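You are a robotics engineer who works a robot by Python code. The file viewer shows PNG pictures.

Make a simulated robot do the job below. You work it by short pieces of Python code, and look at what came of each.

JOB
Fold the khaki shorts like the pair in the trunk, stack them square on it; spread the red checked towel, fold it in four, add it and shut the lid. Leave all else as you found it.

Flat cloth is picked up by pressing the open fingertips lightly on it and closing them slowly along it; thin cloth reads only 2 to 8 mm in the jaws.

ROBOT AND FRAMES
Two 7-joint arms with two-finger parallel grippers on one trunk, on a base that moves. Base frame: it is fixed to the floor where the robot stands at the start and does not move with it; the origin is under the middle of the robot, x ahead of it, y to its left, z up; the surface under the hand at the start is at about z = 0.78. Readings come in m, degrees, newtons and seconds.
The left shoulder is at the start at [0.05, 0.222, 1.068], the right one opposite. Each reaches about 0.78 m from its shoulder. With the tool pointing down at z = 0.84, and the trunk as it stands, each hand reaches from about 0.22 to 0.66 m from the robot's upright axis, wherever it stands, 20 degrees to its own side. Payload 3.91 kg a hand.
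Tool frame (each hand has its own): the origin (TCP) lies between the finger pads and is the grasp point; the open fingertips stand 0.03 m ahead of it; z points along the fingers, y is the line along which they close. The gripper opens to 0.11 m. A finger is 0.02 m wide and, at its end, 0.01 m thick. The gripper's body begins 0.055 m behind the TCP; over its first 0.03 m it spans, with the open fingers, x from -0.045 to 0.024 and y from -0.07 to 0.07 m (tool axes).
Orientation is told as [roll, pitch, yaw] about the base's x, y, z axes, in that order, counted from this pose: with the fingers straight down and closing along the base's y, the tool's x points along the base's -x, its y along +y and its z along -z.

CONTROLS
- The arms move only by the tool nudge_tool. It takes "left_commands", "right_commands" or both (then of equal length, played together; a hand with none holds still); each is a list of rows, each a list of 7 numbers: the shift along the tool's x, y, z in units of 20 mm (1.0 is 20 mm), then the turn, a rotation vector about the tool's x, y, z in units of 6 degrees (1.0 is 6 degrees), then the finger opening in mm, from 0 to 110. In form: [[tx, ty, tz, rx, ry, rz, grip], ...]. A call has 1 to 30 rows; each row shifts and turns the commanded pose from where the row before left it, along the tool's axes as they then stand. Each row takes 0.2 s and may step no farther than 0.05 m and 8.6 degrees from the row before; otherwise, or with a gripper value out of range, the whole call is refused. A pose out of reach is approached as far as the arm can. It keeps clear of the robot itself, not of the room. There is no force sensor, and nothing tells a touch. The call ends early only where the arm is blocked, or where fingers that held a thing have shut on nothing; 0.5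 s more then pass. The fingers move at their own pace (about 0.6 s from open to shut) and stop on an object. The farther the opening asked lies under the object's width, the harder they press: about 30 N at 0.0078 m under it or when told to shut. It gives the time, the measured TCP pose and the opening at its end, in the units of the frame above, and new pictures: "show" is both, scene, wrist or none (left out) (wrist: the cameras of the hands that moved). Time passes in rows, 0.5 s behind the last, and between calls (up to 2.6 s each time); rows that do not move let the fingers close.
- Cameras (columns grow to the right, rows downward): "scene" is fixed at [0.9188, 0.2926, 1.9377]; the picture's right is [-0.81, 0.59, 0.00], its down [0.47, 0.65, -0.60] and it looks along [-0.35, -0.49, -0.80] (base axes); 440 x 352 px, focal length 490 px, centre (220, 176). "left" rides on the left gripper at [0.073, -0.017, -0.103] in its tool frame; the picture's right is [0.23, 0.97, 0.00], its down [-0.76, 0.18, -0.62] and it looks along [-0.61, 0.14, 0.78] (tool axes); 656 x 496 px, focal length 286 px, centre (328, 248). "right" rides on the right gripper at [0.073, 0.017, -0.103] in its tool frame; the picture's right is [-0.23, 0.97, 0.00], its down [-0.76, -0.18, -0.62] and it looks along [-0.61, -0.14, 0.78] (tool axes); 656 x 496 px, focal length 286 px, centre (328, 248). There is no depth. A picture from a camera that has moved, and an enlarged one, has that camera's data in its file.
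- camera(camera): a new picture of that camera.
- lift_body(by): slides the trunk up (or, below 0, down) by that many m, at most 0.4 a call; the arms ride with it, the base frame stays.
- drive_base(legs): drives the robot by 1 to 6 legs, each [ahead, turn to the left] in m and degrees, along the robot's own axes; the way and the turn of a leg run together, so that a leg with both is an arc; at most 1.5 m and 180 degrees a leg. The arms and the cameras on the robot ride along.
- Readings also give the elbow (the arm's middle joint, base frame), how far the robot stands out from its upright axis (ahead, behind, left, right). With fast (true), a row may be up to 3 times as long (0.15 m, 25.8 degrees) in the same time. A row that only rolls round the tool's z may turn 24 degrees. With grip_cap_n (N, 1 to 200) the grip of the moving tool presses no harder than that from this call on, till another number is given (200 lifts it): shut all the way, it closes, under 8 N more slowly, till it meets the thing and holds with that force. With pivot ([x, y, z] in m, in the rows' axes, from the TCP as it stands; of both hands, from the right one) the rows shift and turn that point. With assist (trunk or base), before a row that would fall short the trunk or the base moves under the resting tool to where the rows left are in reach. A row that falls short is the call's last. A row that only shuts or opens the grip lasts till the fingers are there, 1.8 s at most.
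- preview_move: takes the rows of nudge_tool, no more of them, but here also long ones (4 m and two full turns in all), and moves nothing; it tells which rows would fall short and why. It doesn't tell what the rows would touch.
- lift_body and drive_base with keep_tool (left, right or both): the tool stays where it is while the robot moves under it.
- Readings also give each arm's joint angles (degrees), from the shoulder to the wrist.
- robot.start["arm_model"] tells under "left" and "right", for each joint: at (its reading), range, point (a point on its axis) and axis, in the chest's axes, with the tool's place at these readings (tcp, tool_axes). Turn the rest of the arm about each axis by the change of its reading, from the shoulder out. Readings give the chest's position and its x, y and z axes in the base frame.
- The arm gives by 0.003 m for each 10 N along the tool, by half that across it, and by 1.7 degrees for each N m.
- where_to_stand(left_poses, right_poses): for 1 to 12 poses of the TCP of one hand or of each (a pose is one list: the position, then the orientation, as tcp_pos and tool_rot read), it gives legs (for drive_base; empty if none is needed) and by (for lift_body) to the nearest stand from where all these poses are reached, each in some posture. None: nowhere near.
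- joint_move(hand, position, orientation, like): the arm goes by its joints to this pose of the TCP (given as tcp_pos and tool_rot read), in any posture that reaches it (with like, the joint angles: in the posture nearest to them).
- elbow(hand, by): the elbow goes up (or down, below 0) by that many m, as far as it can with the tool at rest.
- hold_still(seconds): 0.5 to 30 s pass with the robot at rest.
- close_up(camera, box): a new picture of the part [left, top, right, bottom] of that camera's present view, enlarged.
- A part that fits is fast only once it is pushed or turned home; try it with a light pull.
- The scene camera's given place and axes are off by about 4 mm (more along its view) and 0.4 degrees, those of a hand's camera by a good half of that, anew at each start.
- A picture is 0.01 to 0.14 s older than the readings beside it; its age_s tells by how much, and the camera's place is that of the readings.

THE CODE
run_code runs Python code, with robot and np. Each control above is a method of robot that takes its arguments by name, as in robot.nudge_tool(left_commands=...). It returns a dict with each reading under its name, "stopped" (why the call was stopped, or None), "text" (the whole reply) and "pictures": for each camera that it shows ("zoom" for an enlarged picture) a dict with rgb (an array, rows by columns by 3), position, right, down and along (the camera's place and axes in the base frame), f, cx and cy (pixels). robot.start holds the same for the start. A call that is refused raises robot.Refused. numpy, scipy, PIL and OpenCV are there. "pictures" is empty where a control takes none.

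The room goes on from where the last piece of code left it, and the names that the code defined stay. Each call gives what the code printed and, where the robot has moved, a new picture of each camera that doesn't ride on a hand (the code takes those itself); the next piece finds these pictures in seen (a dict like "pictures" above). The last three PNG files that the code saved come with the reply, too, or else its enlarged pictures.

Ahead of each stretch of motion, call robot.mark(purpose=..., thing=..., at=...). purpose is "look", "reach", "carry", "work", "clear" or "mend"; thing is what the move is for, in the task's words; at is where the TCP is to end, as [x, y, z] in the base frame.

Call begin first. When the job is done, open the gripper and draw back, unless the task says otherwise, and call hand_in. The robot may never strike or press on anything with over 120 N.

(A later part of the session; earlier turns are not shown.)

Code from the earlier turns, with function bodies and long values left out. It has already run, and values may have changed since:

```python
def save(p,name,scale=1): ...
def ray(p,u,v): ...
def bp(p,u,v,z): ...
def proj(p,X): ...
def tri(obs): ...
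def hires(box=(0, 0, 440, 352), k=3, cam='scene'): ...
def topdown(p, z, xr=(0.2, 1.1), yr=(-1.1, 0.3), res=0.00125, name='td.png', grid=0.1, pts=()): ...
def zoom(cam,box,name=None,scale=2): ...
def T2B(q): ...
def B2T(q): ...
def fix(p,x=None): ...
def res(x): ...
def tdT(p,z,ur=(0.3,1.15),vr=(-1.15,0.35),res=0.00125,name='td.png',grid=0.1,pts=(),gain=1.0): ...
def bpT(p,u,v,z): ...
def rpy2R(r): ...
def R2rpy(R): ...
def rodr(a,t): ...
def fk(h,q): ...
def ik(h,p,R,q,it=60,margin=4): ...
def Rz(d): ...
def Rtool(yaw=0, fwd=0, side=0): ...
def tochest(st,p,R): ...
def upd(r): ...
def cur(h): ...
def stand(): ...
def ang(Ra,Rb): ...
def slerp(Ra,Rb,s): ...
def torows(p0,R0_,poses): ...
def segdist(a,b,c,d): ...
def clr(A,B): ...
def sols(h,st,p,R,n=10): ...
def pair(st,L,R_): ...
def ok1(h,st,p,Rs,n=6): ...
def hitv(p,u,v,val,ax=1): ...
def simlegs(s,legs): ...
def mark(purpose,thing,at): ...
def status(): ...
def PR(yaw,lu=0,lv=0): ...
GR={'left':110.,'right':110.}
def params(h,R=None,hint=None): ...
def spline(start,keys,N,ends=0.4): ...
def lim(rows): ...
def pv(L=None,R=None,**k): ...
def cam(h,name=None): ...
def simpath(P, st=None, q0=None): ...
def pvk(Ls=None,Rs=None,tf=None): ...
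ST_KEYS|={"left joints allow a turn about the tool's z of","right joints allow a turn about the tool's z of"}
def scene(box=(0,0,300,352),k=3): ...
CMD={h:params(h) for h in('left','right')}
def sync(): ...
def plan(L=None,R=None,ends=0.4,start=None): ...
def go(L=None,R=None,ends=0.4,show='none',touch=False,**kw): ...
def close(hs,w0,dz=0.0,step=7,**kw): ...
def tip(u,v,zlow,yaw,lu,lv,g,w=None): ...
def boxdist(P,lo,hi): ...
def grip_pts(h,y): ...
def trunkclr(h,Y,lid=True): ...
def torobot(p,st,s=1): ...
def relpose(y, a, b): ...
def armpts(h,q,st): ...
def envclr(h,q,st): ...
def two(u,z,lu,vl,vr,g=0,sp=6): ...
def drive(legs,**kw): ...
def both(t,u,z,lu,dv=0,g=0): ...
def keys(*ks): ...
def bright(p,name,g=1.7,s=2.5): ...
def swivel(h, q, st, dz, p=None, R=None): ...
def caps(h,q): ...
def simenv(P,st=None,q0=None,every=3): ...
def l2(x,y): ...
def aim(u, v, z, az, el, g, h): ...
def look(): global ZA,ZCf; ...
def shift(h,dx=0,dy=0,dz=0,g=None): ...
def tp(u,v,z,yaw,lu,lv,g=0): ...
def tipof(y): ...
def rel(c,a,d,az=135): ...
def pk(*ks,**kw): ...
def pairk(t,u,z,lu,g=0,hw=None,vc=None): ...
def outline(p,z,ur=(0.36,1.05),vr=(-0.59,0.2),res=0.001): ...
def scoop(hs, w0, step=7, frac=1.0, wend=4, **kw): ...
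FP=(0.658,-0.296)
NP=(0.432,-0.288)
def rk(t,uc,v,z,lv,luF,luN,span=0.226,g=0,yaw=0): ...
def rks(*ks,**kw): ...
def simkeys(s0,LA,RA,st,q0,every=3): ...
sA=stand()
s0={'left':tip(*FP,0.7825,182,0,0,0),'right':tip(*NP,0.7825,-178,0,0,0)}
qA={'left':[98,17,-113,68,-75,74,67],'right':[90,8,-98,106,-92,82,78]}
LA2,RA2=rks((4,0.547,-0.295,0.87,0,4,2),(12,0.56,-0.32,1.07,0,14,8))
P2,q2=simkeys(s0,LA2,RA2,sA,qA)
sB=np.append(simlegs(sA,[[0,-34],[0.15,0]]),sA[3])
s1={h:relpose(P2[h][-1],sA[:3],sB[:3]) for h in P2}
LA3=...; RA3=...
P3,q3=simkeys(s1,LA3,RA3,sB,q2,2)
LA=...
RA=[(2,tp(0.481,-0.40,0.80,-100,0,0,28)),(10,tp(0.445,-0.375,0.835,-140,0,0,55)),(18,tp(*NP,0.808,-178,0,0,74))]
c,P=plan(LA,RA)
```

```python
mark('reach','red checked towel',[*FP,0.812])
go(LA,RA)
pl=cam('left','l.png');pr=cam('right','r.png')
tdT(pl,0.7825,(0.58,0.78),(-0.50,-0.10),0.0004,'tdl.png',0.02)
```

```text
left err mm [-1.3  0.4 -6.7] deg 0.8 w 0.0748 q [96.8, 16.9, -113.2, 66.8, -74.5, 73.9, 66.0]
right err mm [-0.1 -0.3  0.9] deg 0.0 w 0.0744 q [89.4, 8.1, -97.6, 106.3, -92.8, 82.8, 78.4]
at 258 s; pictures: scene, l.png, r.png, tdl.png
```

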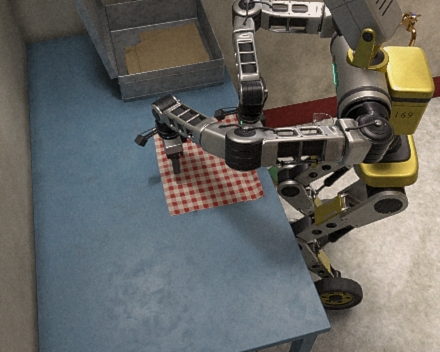

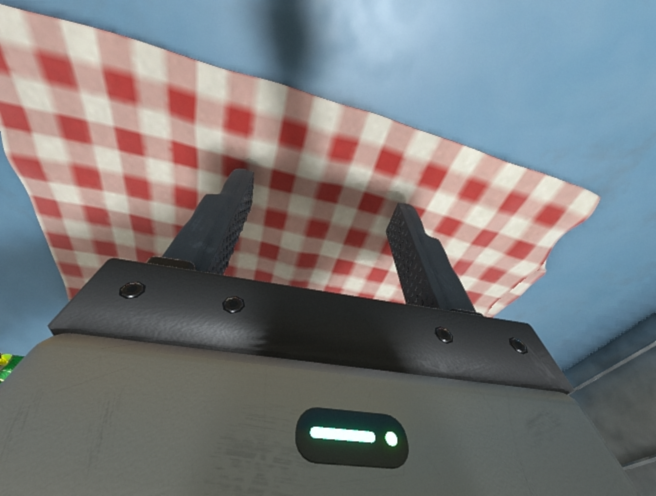

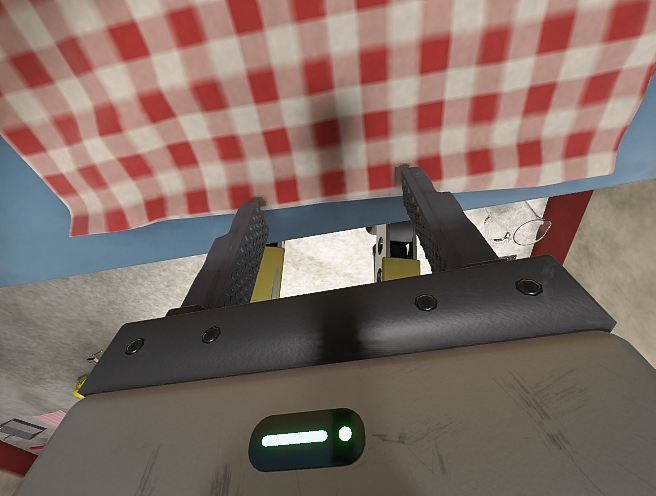

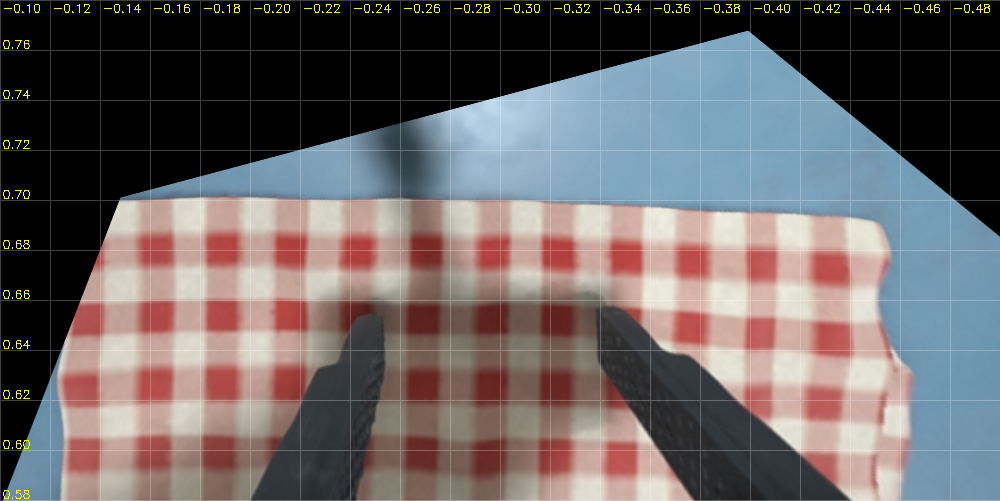

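```python
r=robot.camera(camera='left');print([k for k in r if k!='pictures']);print(r['text'][:600])
p=r['pictures']['left'];Rl=PR(*CMD['left'][3:6])
print(B2T(np.array(p['position']))-Rl@np.array([0.073,-0.017,-0.103]),CMD['left'])
tdT(pr,0.7835,(0.38,0.56),(-0.48,-0.10),0.0004,'tdr.png',0.02)
```

```text
['stopped', 'text', 'taken']
taken
[ 0.65698312 -0.29513807  0.83037057] [ 6.56718277e-01 -2.95555585e-01  8.31300000e-01  1.81798604e+02
 -8.05884356e-01  1.74779302e-01  7.40000000e+01]
at 258 s; pictures: tdr.png
```

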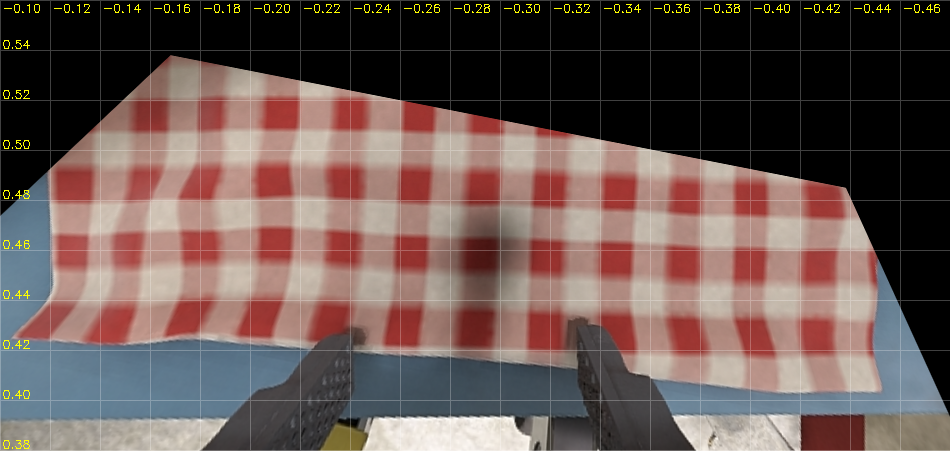

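```python
FP=(0.657,-0.294);NP=(0.432,-0.287)
go([(2,tip(*FP,0.785,180,0,0,74))],[(2,tip(*NP,0.785,-181,0,0,74))],touch=True)
status()
```

```text
left err mm [-0.1  0.5  0.7] deg 0.4 w 0.0748 q [95.5, 17.2, -113.9, 67.5, -76.1, 71.6, 65.4]
right err mm [ 0.1 -0.6 -0.6] deg 0.3 w 0.0744 q [86.8, 7.9, -99.9, 105.4, -95.9, 80.6, 81.3]
left T [ 0.6569 -0.2935  0.8157] z-axis [ 0.  0. -1.] y-axis [ 0.01 -1.    0.  ] w 0.0748 q [95.5, 17.2, -113.9, 67.5, -76.1, 71.6, 65.4]
right T [ 0.4321 -0.2876  0.8144] z-axis [ 0.    0.01 -1.  ] y-axis [-0.02 -1.   -0.01] w 0.0744 q [86.8, 7.9, -99.9, 105.4, -95.9, 80.6, 81.3]
stand [  0.11   -0.226 -18.1     1.072] clock 259.3 trunk [-0.313, 0.169]
at 259 s; pictures: scene
```

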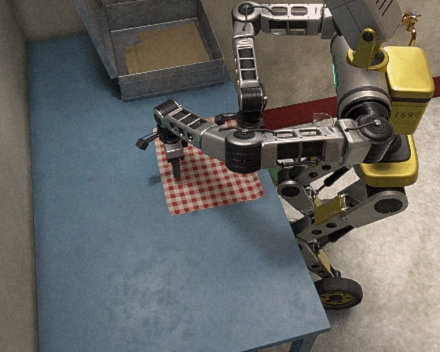

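```python
mark('work','red checked towel',[*FP,0.812])
go([(2,tip(*FP,0.7775,180,0,0,74))],[(2,tip(*NP,0.7797,-181,0,0,74))],touch=True)
ws=[67,60,53,46,39,32,25,18,0,0]
Lr=[[0]*6+[float(w)] for w in [74,74,74]+ws];Rr=[[0]*6+[float(w)] for w in ws+[0,0,0]]
r=upd(robot.nudge_tool(left_commands=Lr,right_commands=Rr,show='none'));GR['left']=GR['right']=0.
for h in CMD: CMD[h][6]=0
print(r['stopped']);status()
pl=cam('left','l.png');pr=cam('right','r.png')
```

```text
left err mm [ 0.1 -0.   4.6] deg 0.5 w 0.0738 q [95.0, 17.1, -114.0, 67.4, -76.7, 71.0, 65.2]
right err mm [0.4 0.3 2.5] deg 0.3 w 0.0744 q [86.6, 7.6, -100.2, 105.0, -96.3, 80.5, 81.4]
None
left T [ 0.6575 -0.2942  0.8123] z-axis [ 0.01 -0.   -1.  ] y-axis [ 0. -1.  0.] w 0.0084 q [94.9, 17.0, -113.9, 67.1, -76.5, 71.2, 65.1]
right T [ 0.4327 -0.2867  0.8122] z-axis [ 0.    0.01 -1.  ] y-axis [-0.02 -1.   -0.01] w 0.0038 q [86.5, 7.8, -100.1, 105.1, -96.3, 80.3, 81.4]
stand [  0.109  -0.226 -18.1     1.072] clock 271.0 trunk [-0.313, 0.169]
at 271 s; pictures: scene, l.png, r.png
```

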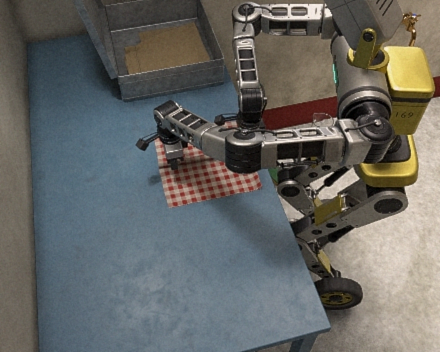

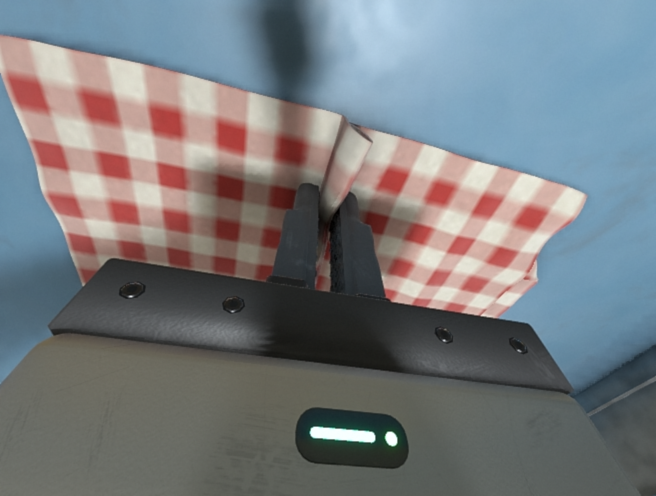

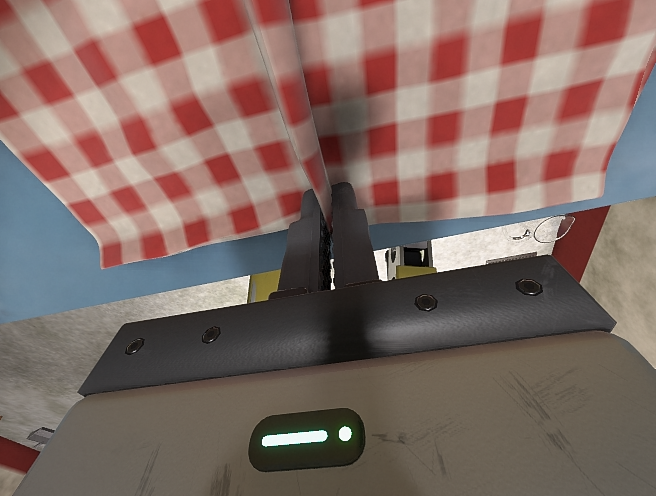

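```python
mark('work','red checked towel',[0.56,-0.32,1.10])
go([(5,tp(0.659,-0.296,0.84,180,3,0,0))],[(5,tp(0.433,-0.290,0.84,-181,2,0,0))])
pl=cam('left','l.png');pr=cam('right','r.png')
z=zoom('scene',(130,110,280,230),'z.png',2)
```

```text
left err mm [-0.2  0.6  0.6] deg 0.3 w 0.0038 q [101.7, 18.7, -112.2, 72.0, -76.4, 75.1, 68.1]
right err mm [ 0.5 -0.4  0.3] deg 0.4 w 0.0038 q [92.4, 9.1, -94.5, 108.6, -91.2, 85.2, 82.8]
at 273 s; pictures: scene, l.png, r.png, z.png
```

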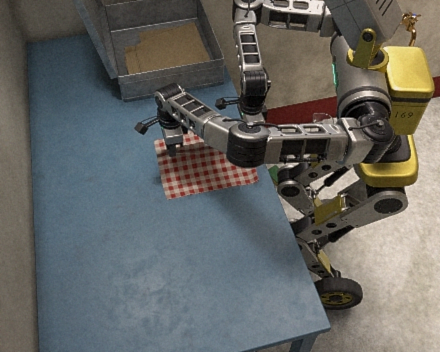

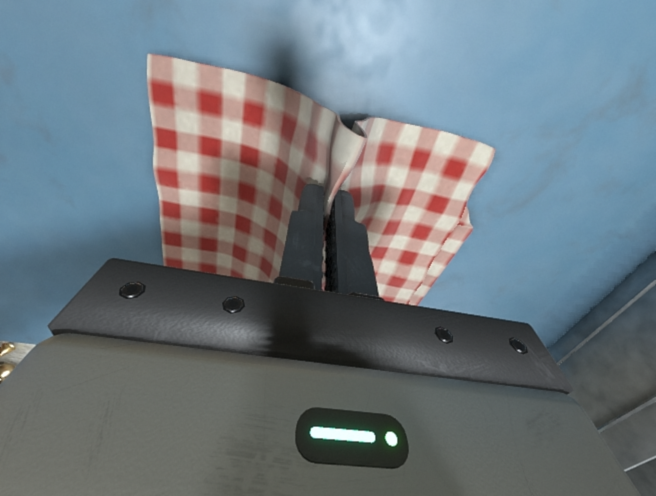

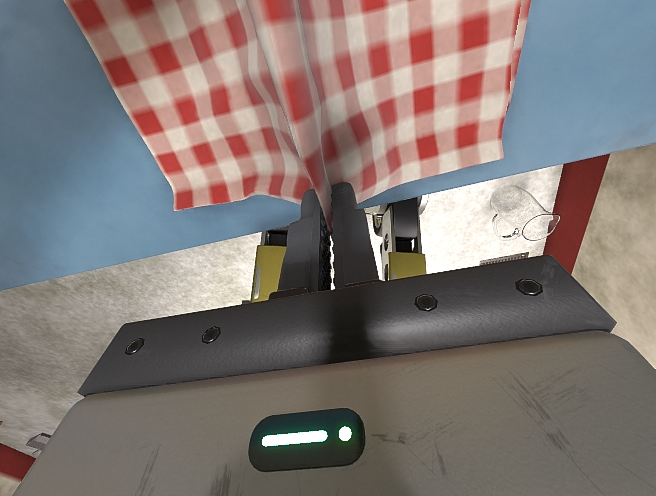

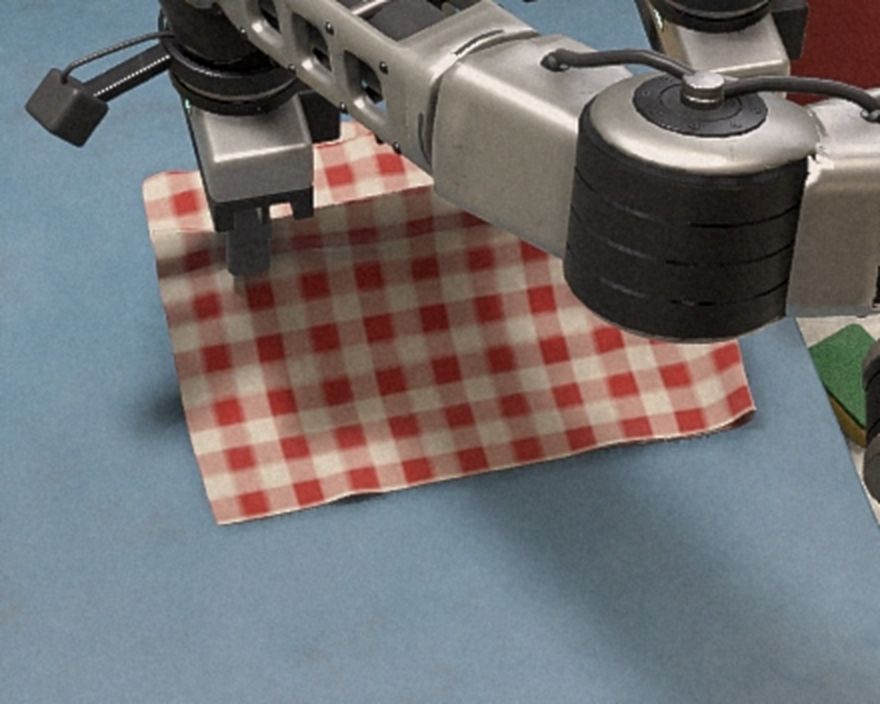

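```python
LA2,RA2=rks((10,0.56,-0.32,1.065,0,14,8),span=0.226)
c,P=plan(LA2,RA2);print(robot.preview_move(**c)['text'],lim(c['left_commands']),lim(c['right_commands']))
go(LA2,RA2)
pl=cam('left','l.png');pr=cam('right','r.png')
z=zoom('scene',(110,50,290,200),'z.png',2)
```

```text
every row is in reach (np.float64(0.029), np.float64(1.39)) (np.float64(0.0292), np.float64(0.77))
left err mm [ 0.  -0.9 -0.7] deg 0.4 w 0.0038 q [121.6, 10.4, -105.7, 57.7, -71.3, 93.0, 62.1]
right err mm [ 0.6 -1.  -0.5] deg 0.4 w 0.0038 q [116.8, 13.8, -77.8, 98.6, -68.2, 100.4, 71.3]
at 276 s; pictures: scene, l.png, r.png, z.png
```

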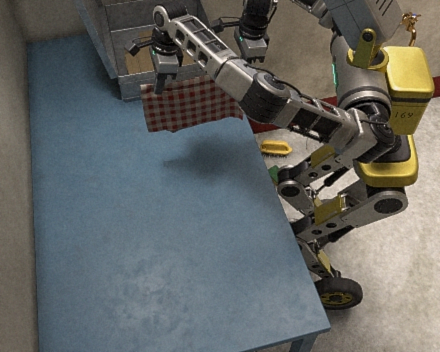

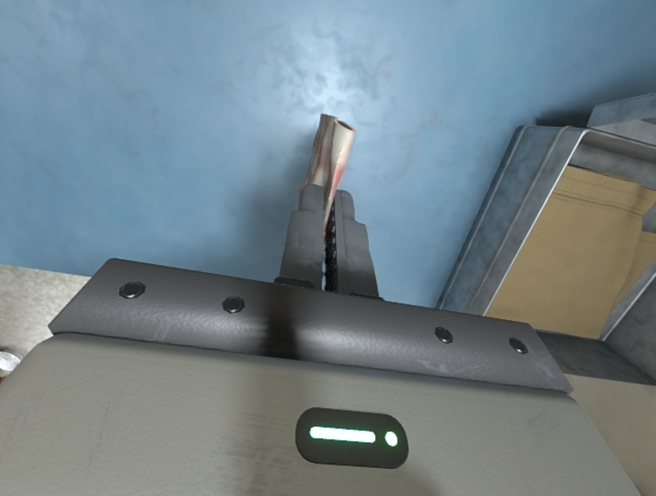

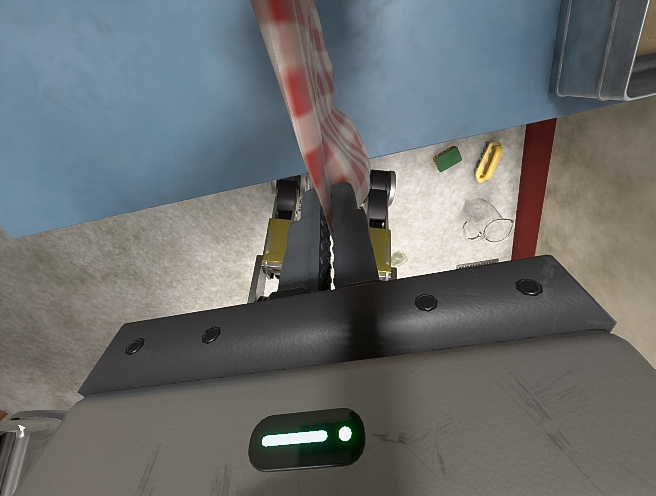

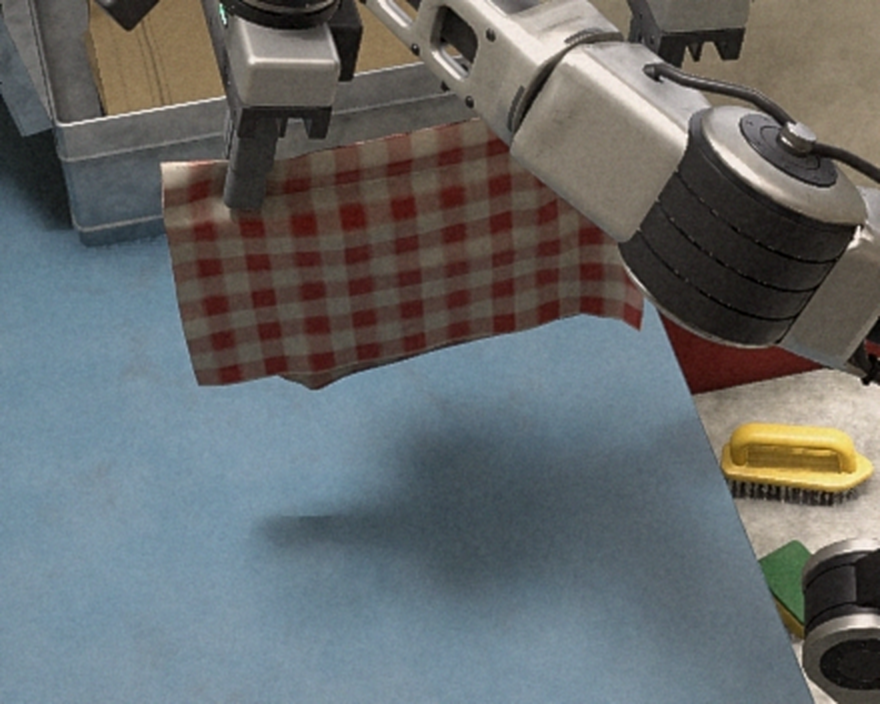

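```python
z1=zoom('scene',(138,108,188,148),'z.png',2);bright(z1,'z.png',1.5,2)
z2=zoom('left',(270,95,390,200),'zl.png',1)
z3=zoom('right',(230,0,400,200),'zr.png',1)
```

```text
at 277 s; pictures: z.png, zl.png, zr.png
```

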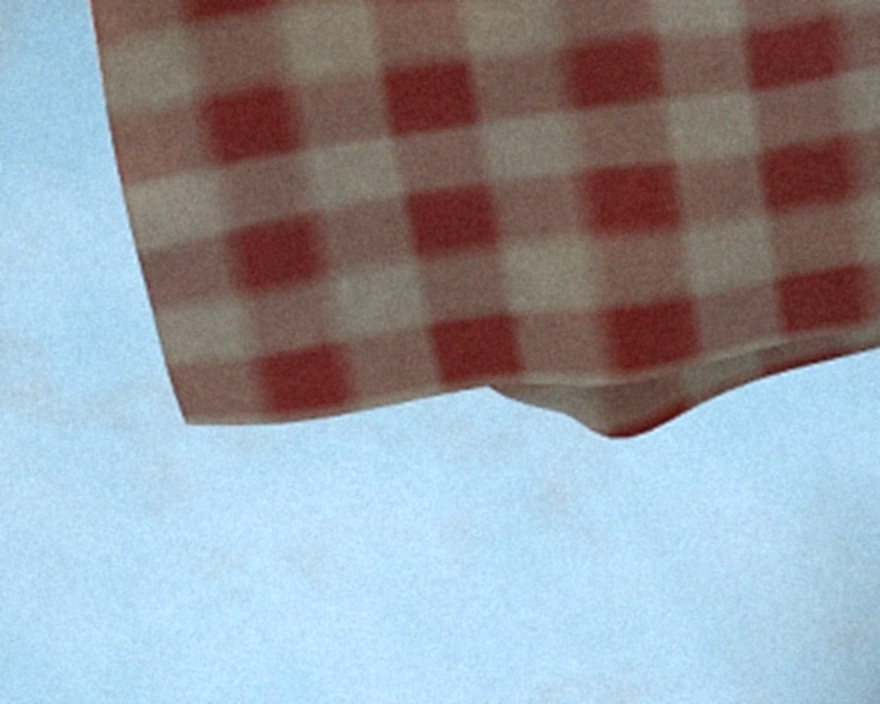

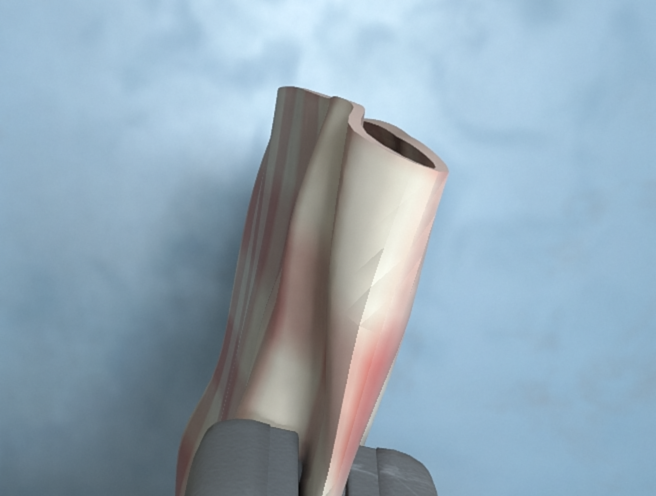

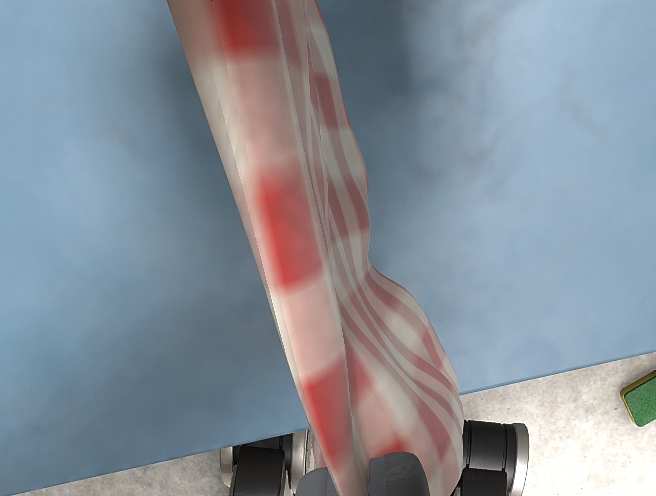

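```python
def offs(h,seq,du):
    y0=CMD[h].copy();Y=[]
    for dv,dz,k in seq:
        y=y0.copy();y[0]+=du*k;y[1]+=dv;y[2]+=dz;Y.append(y)
    return torows(y0[:3],PR(*y0[3:6]),[(y[:3],PR(*y[3:6]),0) for y in Y]),Y[-1]
seq=[(0.005,0.05,1),(-0.02,-0.06,1),(0.02,0.05,1),(-0.02,-0.06,1),(0.02,0.05,1),(-0.015,-0.055,1),(0,0,1),(0,0,0),(0,0,0)]
rl,yl=offs('left',seq,-0.003);rr,yr=offs('right',seq,0.003)
print(lim(rl),robot.preview_move(left_commands=rl,right_commands=rr)['text'])
mark('mend','red checked towel',[0.56,-0.32,1.095])
r=upd(robot.nudge_tool(left_commands=rl,right_commands=rr,fast=True,show='none'))
print(r['stopped'],[s for s in r['text'].split('\n') if s.split(':')[0] not in ST_KEYS]);status()
print(yl.round(4),yr.round(4))
z1=zoom('scene',(130,80,260,150),'z.png',2);bright(z1,'z.png',1.4,2)
```

```text
(np.float64(0.117), np.float64(0.0)) every row is in reach
None []
left T [ 0.6665 -0.3209  1.0941] z-axis [ 0.24 -0.   -0.97] y-axis [-0. -1.  0.] w 0.0038 q [121.7, 10.5, -105.8, 57.8, -71.2, 92.7, 62.1]
right T [ 0.4433 -0.3212  1.0938] z-axis [ 0.14  0.01 -0.99] y-axis [ 0.   -1.   -0.01] w 0.0038 q [122.0, 14.8, -83.6, 99.0, -64.4, 95.3, 69.6]
stand [  0.11   -0.227 -18.1     1.072] clock 279.0 trunk [-0.313, 0.169]
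[  0.6658  -0.3209   1.0934 179.936   13.7004   0.279    0.    ] [   0.4434   -0.321     1.0942 -179.7864    7.7992    0.2278    0.    ]
at 279 s; pictures: scene, z.png
```

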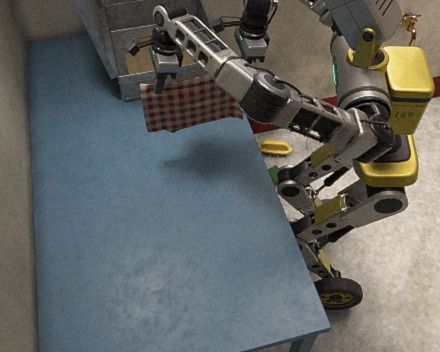

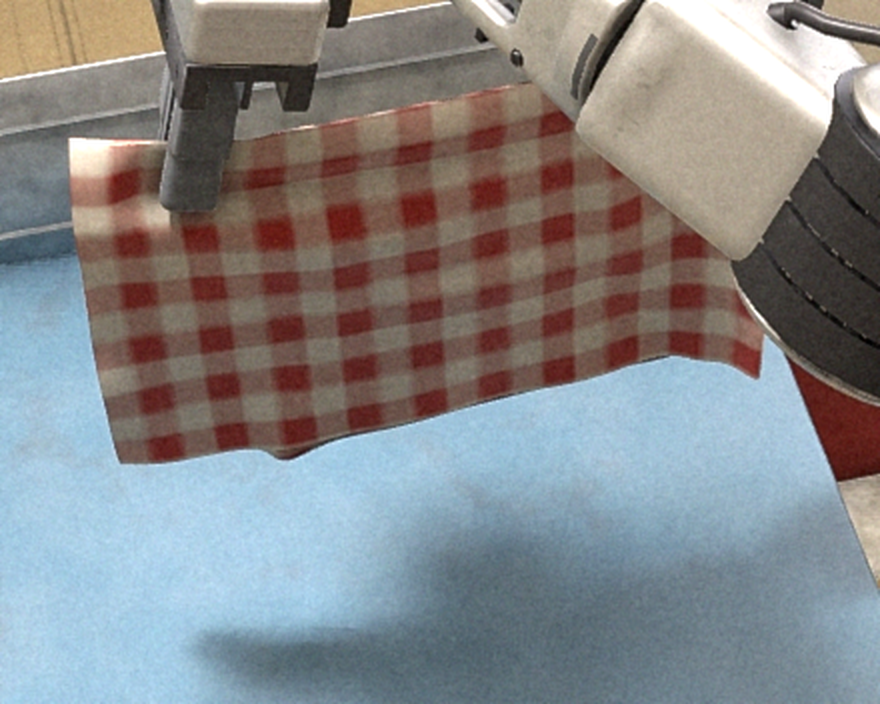

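```python
for h in CMD: CMD[h]=params(h)
LA,RA=rks((6,0.555,-0.425,0.965,-14,12,6),(9,0.552,-0.425,0.915,-17,11,5),(13,0.55,-0.37,0.852,-21,9,3),(18,0.55,-0.303,0.796,-24,8,2),span=0.226)
c,P=plan(LA,RA);print(robot.preview_move(**c)['text'],lim(c['left_commands']),lim(c['right_commands']))
q=simenv(P,every=3)
st=stand()
for h,y in (('left',tp(0.69,-0.42,0.785,135,10,-10,30)),('left',tp(0.69,-0.42,0.785,180,8,-8,30)),('left',tp(0.66,-0.29,0.87,135,5,-35,0)),('right',tp(0.645,-0.385,0.785,-140,22,12,0)),('right',tp(0.70,-0.46,0.785,-140,22,12,0))):
    print(h,ik(h,*tochest(st,y[:3],PR(*y[3:6])),q[h],margin=1))
```

```text
every row is in reach (np.float64(0.0292), np.float64(2.92)) (np.float64(0.029), np.float64(3.01))
3 e0.000 aa0.051 body 0.172 0.157 L [0.214, 0.238, 0.551] R [0.342, 0.238, 0.306] [116, 7, -105, 56, -72, 84, 66] [120, 21, -89, 106, -69, 96, 68]
6 e0.000 aa0.053 body 0.169 0.162 L [0.185, 0.17, 0.519] R [0.317, 0.17, 0.288] [109, 5, -104, 57, -73, 73, 69] [116, 25, -96, 113, -77, 96, 68]
9 e0.000 aa0.053 body 0.177 0.154 L [0.182, 0.156, 0.525] R [0.314, 0.156, 0.296] [105, 8, -106, 64, -76, 65, 72] [112, 22, -102, 115, -83, 94, 72]
12 e0.000 aa0.055 body 0.195 0.140 L [0.215, 0.189, 0.57] R [0.334, 0.19, 0.343] [101, 18, -108, 75, -79, 57, 73] [107, 11, -105, 111, -86, 92, 79]
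15 e0.000 aa0.055 body 0.211 0.129 L [0.255, 0.227, 0.622] R [0.356, 0.172, 0.399] [98, 28, -110, 83, -82, 50, 71] [102, -1, -108, 103, -87, 92, 84]
18 e0.000 aa0.056 body 0.221 0.126 L [0.288, 0.263, 0.662] R [0.352, 0.167, 0.442] [95, 34, -112, 87, -83, 46, 68] [98, -10, -110, 95, -88, 92, 85]
left (array([  89.6779744 ,   -0.57709646, -109.85256149,   44.79705445,
        -80.42508181,   62.43795623,   18.40875031]), np.float64(2.115984432319707e-05))
left (array([  89.27049649,   -3.98578629, -110.91152134,   37.94525271,
        -76.54706296,   65.77266873,   59.1753859 ]), np.float64(3.5190688366175286e-05))
left (array([  95.27322794,   44.62827066, -101.72701919,   91.58367233,
        -73.05803874,   48.59205021,   13.54780429]), np.float64(4.817274280494246e-06))
right (array([  89.97753941,   15.52569952, -107.22037991,   76.89230446,
        -93.82454473,   49.09908016,    6.55086298]), np.float64(1.7486017123660332e-06))
right (array([  85.82198954,   13.70439942, -101.84424367,   54.21897311,
        -82.40793812,   52.33364563,  -19.09129193]), np.float64(0.00010926143803396889))
at 281 s; pictures: scene
```

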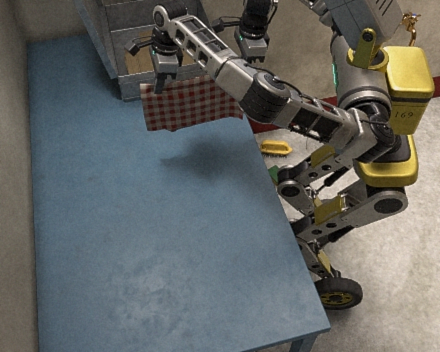

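```python
mark('mend','red checked towel',[0.55,-0.29,0.823])
go(LA,RA)
pl=cam('left','l.png');pr=cam('right','r.png')
tdT(pl,0.785,(0.58,0.76),(-0.50,-0.24),0.0003,'tdl.png',0.02)
```

```text
left err mm [-0.8  1.4 -0.9] deg 0.2 w 0.0038 q [94.9, 34.4, -112.1, 87.3, -83.6, 45.6, 68.7]
right err mm [-1.2  0.2 -0.1] deg 0.3 w 0.0036 q [98.4, -9.7, -110.9, 95.8, -87.5, 90.8, 85.2]
at 285 s; pictures: scene, l.png, r.png, tdl.png
```

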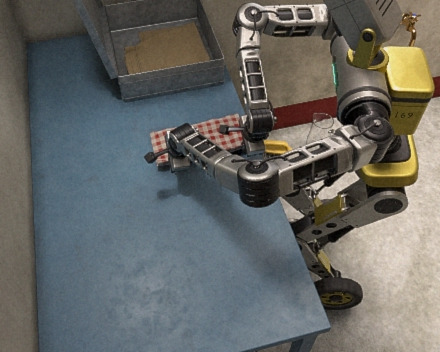

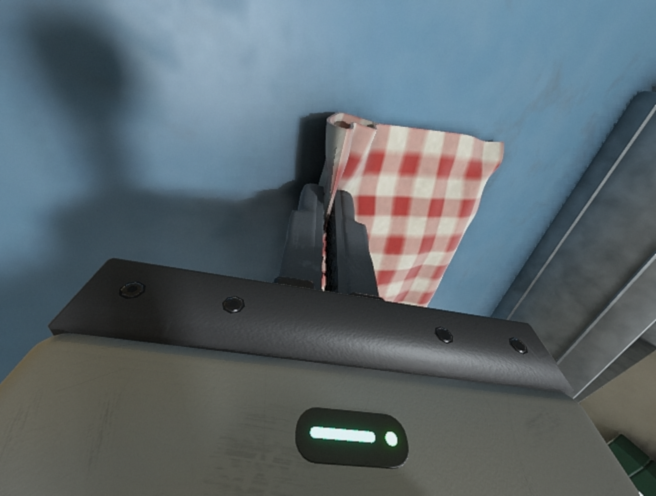

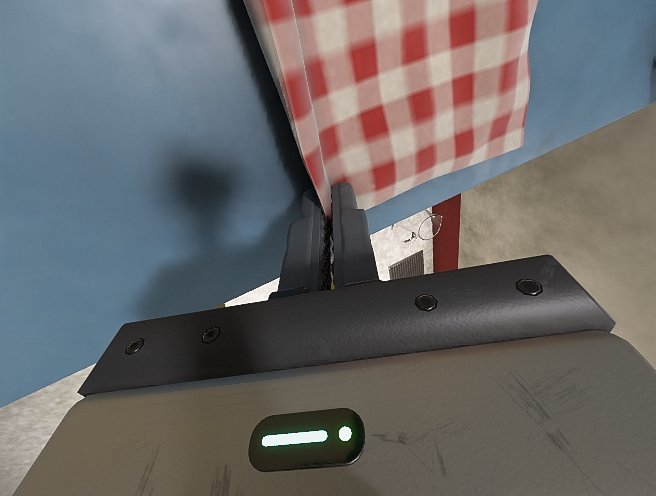

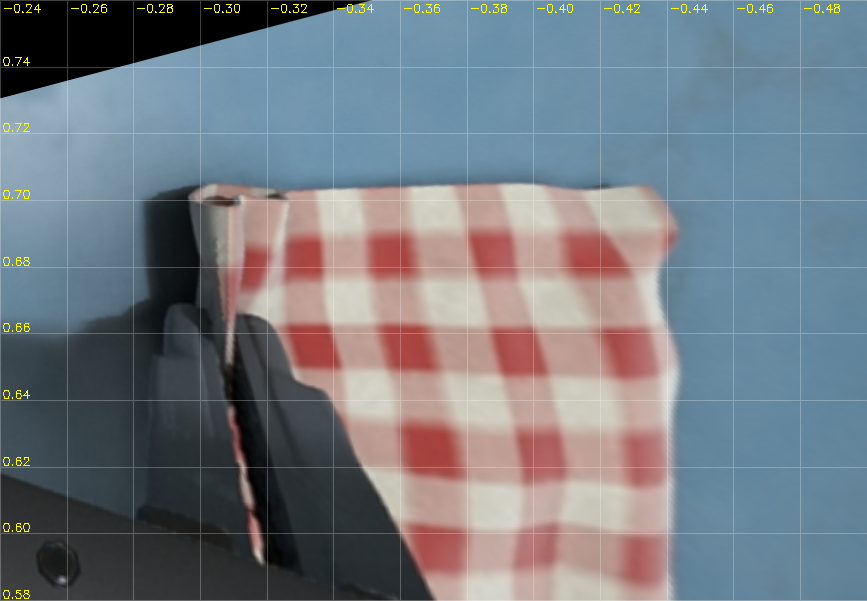

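```python
z2=zoom('left',(310,100,530,310),'zl.png',1)
z3=zoom('right',(380,0,600,210),'zr.png',1)
z1=zoom('scene',(140,105,250,175),'z.png',2)
```

```text
at 285 s; pictures: zl.png, zr.png, z.png
```

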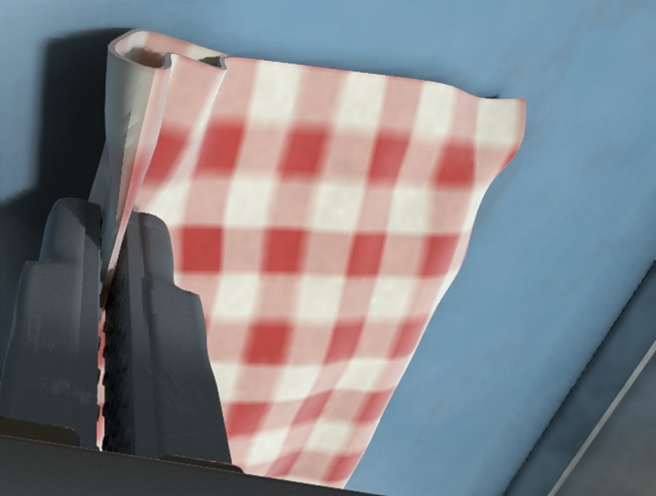

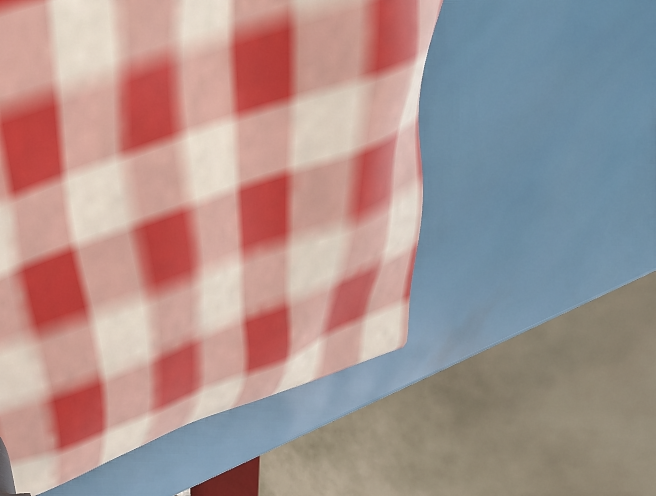

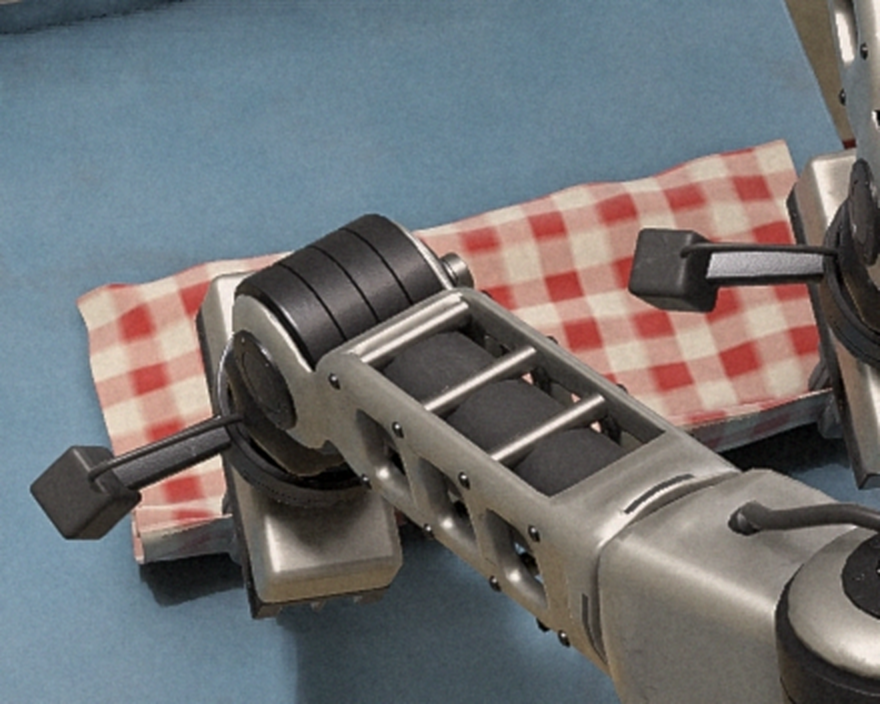

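```python
LA,RA=rks((6,0.55,-0.263,0.795,-20,8,2),span=0.226)
c,P=plan(LA,RA);print(robot.preview_move(**c)['text'])
go(LA,RA)
pl=cam('left','l.png');pr=cam('right','r.png')
z1=zoom('scene',(140,115,250,185),'z.png',2)
```

```text
every row is in reach
left err mm [ 0.7 -0.6  0.9] deg 0.2 w 0.0038 q [96.8, 38.3, -113.3, 89.8, -84.0, 49.6, 67.1]
right err mm [0.3 0.1 0.3] deg 0.3 w 0.0038 q [96.9, -14.0, -108.6, 91.0, -86.9, 89.8, 85.4]
at 287 s; pictures: scene, l.png, r.png, z.png
```

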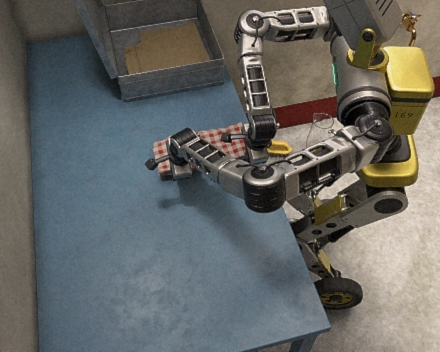

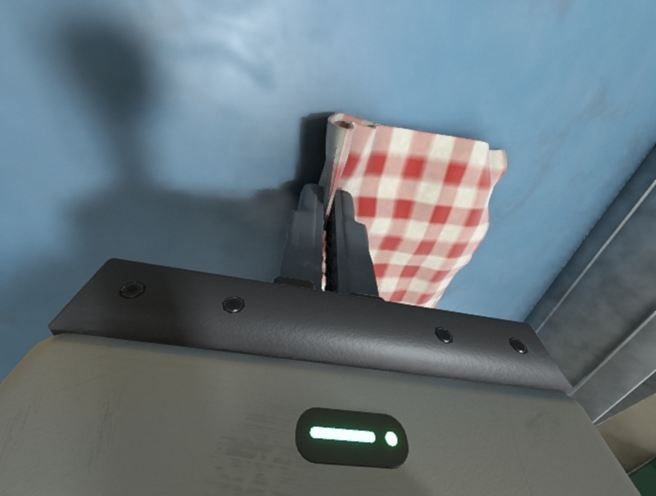

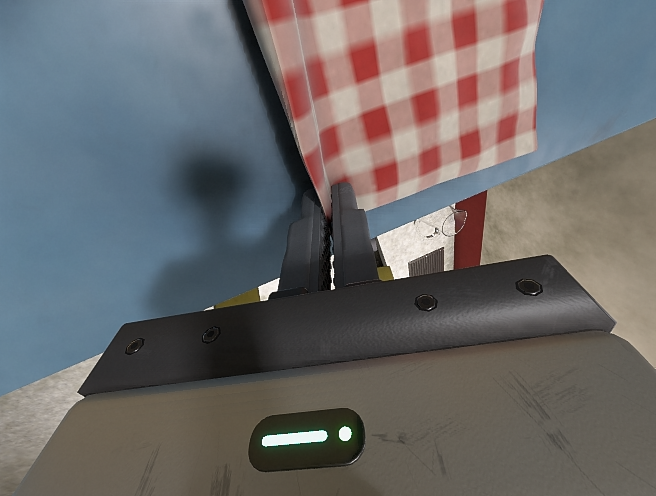

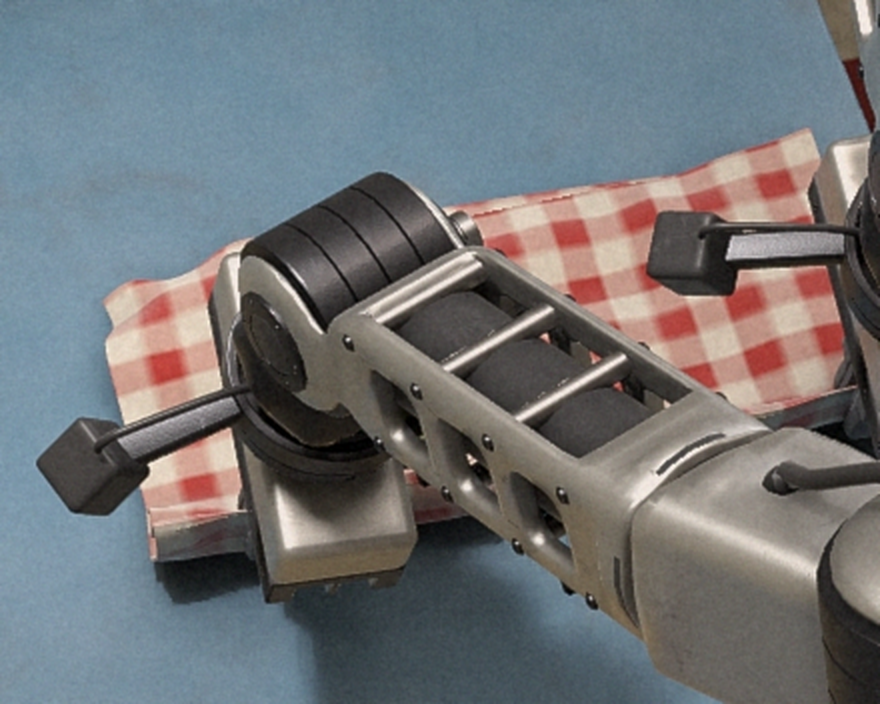

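```python
z2=zoom('left',(390,110,550,290),'zl.png',1)
tdT(pl,0.785,(0.58,0.76),(-0.47,-0.21),0.0003,'tdl.png',0.02)
z1=zoom('scene',(143,130,183,165),'z.png',2)
```

```text
at 287 s; pictures: zl.png, tdl.png, z.png
```

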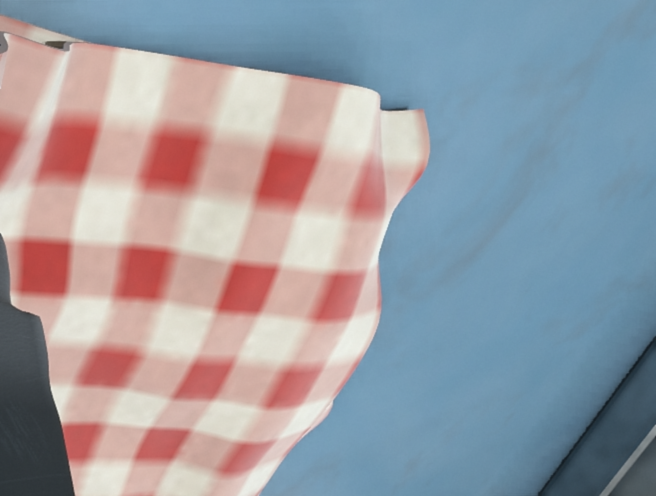

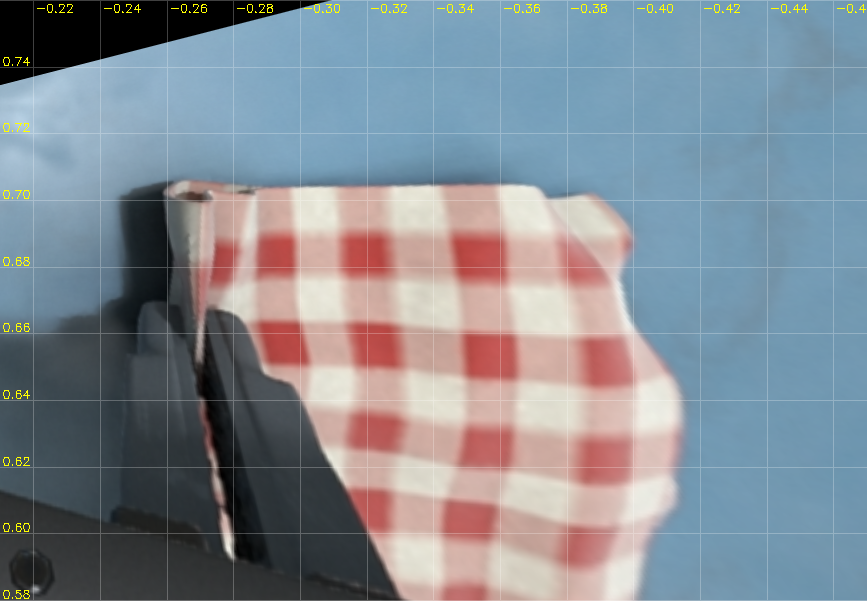

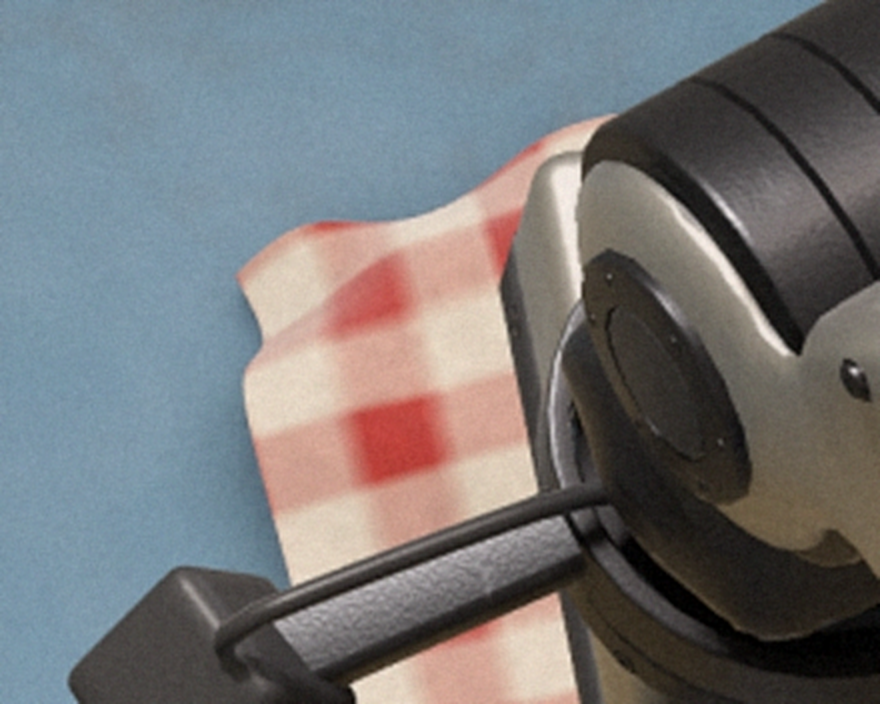

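```python
zs=fix(z1);print(zs['rgb'].shape,z2['rgb'].shape)
for nm,a,b in [('corner',(425,110),(238,275)),('hump far edge',(378,93),(245,375)),('red r1 c11',(287,175),(395,438)),('far edge c11/white',(337,84),(256,437)),('far edge c11 left',(295,76),(275,513)),('side red r1',(419,175),(330,226)),('red r1c12 corner',(350,212),(410,313))]:
    o=tri([(z2,*a),(zs,b[0]/2,b[1]/2)])
    print(nm,B2T(o[0] if isinstance(o,tuple) else o).round(4),o[1] if isinstance(o,tuple) else '')
```

```text
(352, 440, 3) (496, 656, 3)
corner [ 0.7    -0.4102  0.7692] [array([-0.5,  0.7]), array([-0.7,  0.4])]
hump far edge [ 0.7023 -0.3896  0.7696] [array([-0.1,  0.1]), array([-0.1,  0.4])]
red r1 c11 [ 0.6819 -0.3642  0.7768] [array([ 5.2, -2.8]), array([3.7, 2.6])]
far edge c11/white [ 0.7022 -0.3839  0.7613] [array([ 0.9, -1.2]), array([1. , 0.4])]
far edge c11 left [ 0.7023 -0.3675  0.7624] [array([ 0.5, -0.6]), array([0.5, 0.4])]
side red r1 [ 0.6848 -0.4095  0.7771] [array([-0.3,  0.3]), array([-0.4,  0.3])]
red r1c12 corner [ 0.6758 -0.3828  0.7836] [array([ 3.2, -2. ]), array([2.5, 1.5])]
at 287 s; pictures: none, as the robot has not moved
```

```python
LA=[(2,tp(0.663,-0.256,0.797,180,8,-20,22)),(4,tp(0.663,-0.238,0.812,182,8,-19,26)),(7,tp(0.667,-0.26,0.85,192,8,-17,30)),(14,tp(0.68,-0.355,0.835,210,8,-14,30))]
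RA=[(2,tp(0.437,-0.256,0.797,-180,2,-19,22)),(4,tp(0.437,-0.242,0.812,-178,3,-14,26)),(7,tp(0.445,-0.28,0.855,-172,8,-3,20)),(11,tp(0.52,-0.41,0.85,-155,22,13,0)),(14,tp(0.60,-0.46,0.825,-145,30,21,0))]
c,P=plan(LA,RA);print(robot.preview_move(**c)['text'],lim(c['left_commands']),lim(c['right_commands']))
q=simenv(P,every=2)
```

```text
every row is in reach (np.float64(0.0187), np.float64(3.85)) (np.float64(0.0451), np.float64(7.2))
2 e0.000 aa0.056 body 0.228 0.118 L [0.324, 0.301, 0.7] R [0.357, 0.176, 0.466] [97, 40, -113, 91, -84, 50, 67] [97, -14, -108, 91, -87, 89, 85]
4 e0.000 aa0.060 body 0.231 0.112 L [0.339, 0.318, 0.716] R [0.356, 0.176, 0.457] [99, 43, -114, 93, -83, 52, 68] [98, -12, -105, 93, -87, 87, 84]
6 e0.000 aa0.069 body 0.228 0.112 L [0.324, 0.307, 0.7] R [0.355, 0.172, 0.406] [103, 40, -112, 92, -81, 57, 75] [101, -2, -100, 103, -88, 84, 81]
8 e0.000 aa0.083 body 0.222 0.130 L [0.3, 0.286, 0.676] R [0.364, 0.163, 0.333] [103, 35, -112, 88, -80, 58, 83] [101, 13, -100, 113, -94, 77, 72]
10 e0.000 aa0.093 body 0.213 0.171 L [0.265, 0.253, 0.644] R [0.293, 0.126, 0.252] [102, 29, -112, 82, -79, 59, 89] [98, 32, -101, 117, -101, 65, 49]
12 e0.000 aa0.090 body 0.202 0.216 L [0.232, 0.219, 0.611] R [0.232, 0.063, 0.223] [101, 22, -112, 75, -78, 59, 95] [94, 40, -102, 109, -102, 52, 26]
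14 e0.000 aa0.077 body 0.194 0.228 L [0.21, 0.198, 0.589] R [0.173, 0.021, 0.223] [99, 17, -112, 70, -77, 60, 98] [88, 40, -101, 97, -96, 42, 6]
at 287 s; pictures: scene
```

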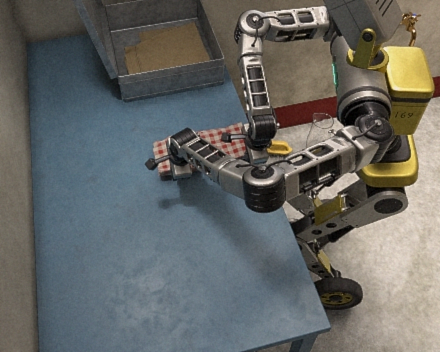

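```python
RA=[(2,tp(0.437,-0.256,0.797,-180,2,-19,22)),(4,tp(0.437,-0.242,0.812,-178,3,-14,26)),(7,tp(0.445,-0.28,0.855,-172,8,-3,20)),(11,tp(0.52,-0.40,0.85,-155,22,11,0)),(15,tp(0.595,-0.445,0.825,-145,30,18,0))]
LA[-1]=(15,LA[-1][1])
mark('mend','red checked towel',[0.675,-0.35,0.86])
go(LA,RA)
pl=cam('left','l.png');pr=cam('right','r.png')
```

```text
left err mm [ 0.  -0.8 -0.3] deg 0.1 w 0.0298 q [99.2, 17.1, -111.5, 69.4, -76.9, 59.9, 97.5]
right err mm [-0.4 -0.6 -1.2] deg 0.2 w 0.0 q [89.6, 38.5, -102.2, 100.0, -103.4, 44.0, 14.6]
at 290 s; pictures: scene, l.png, r.png
```

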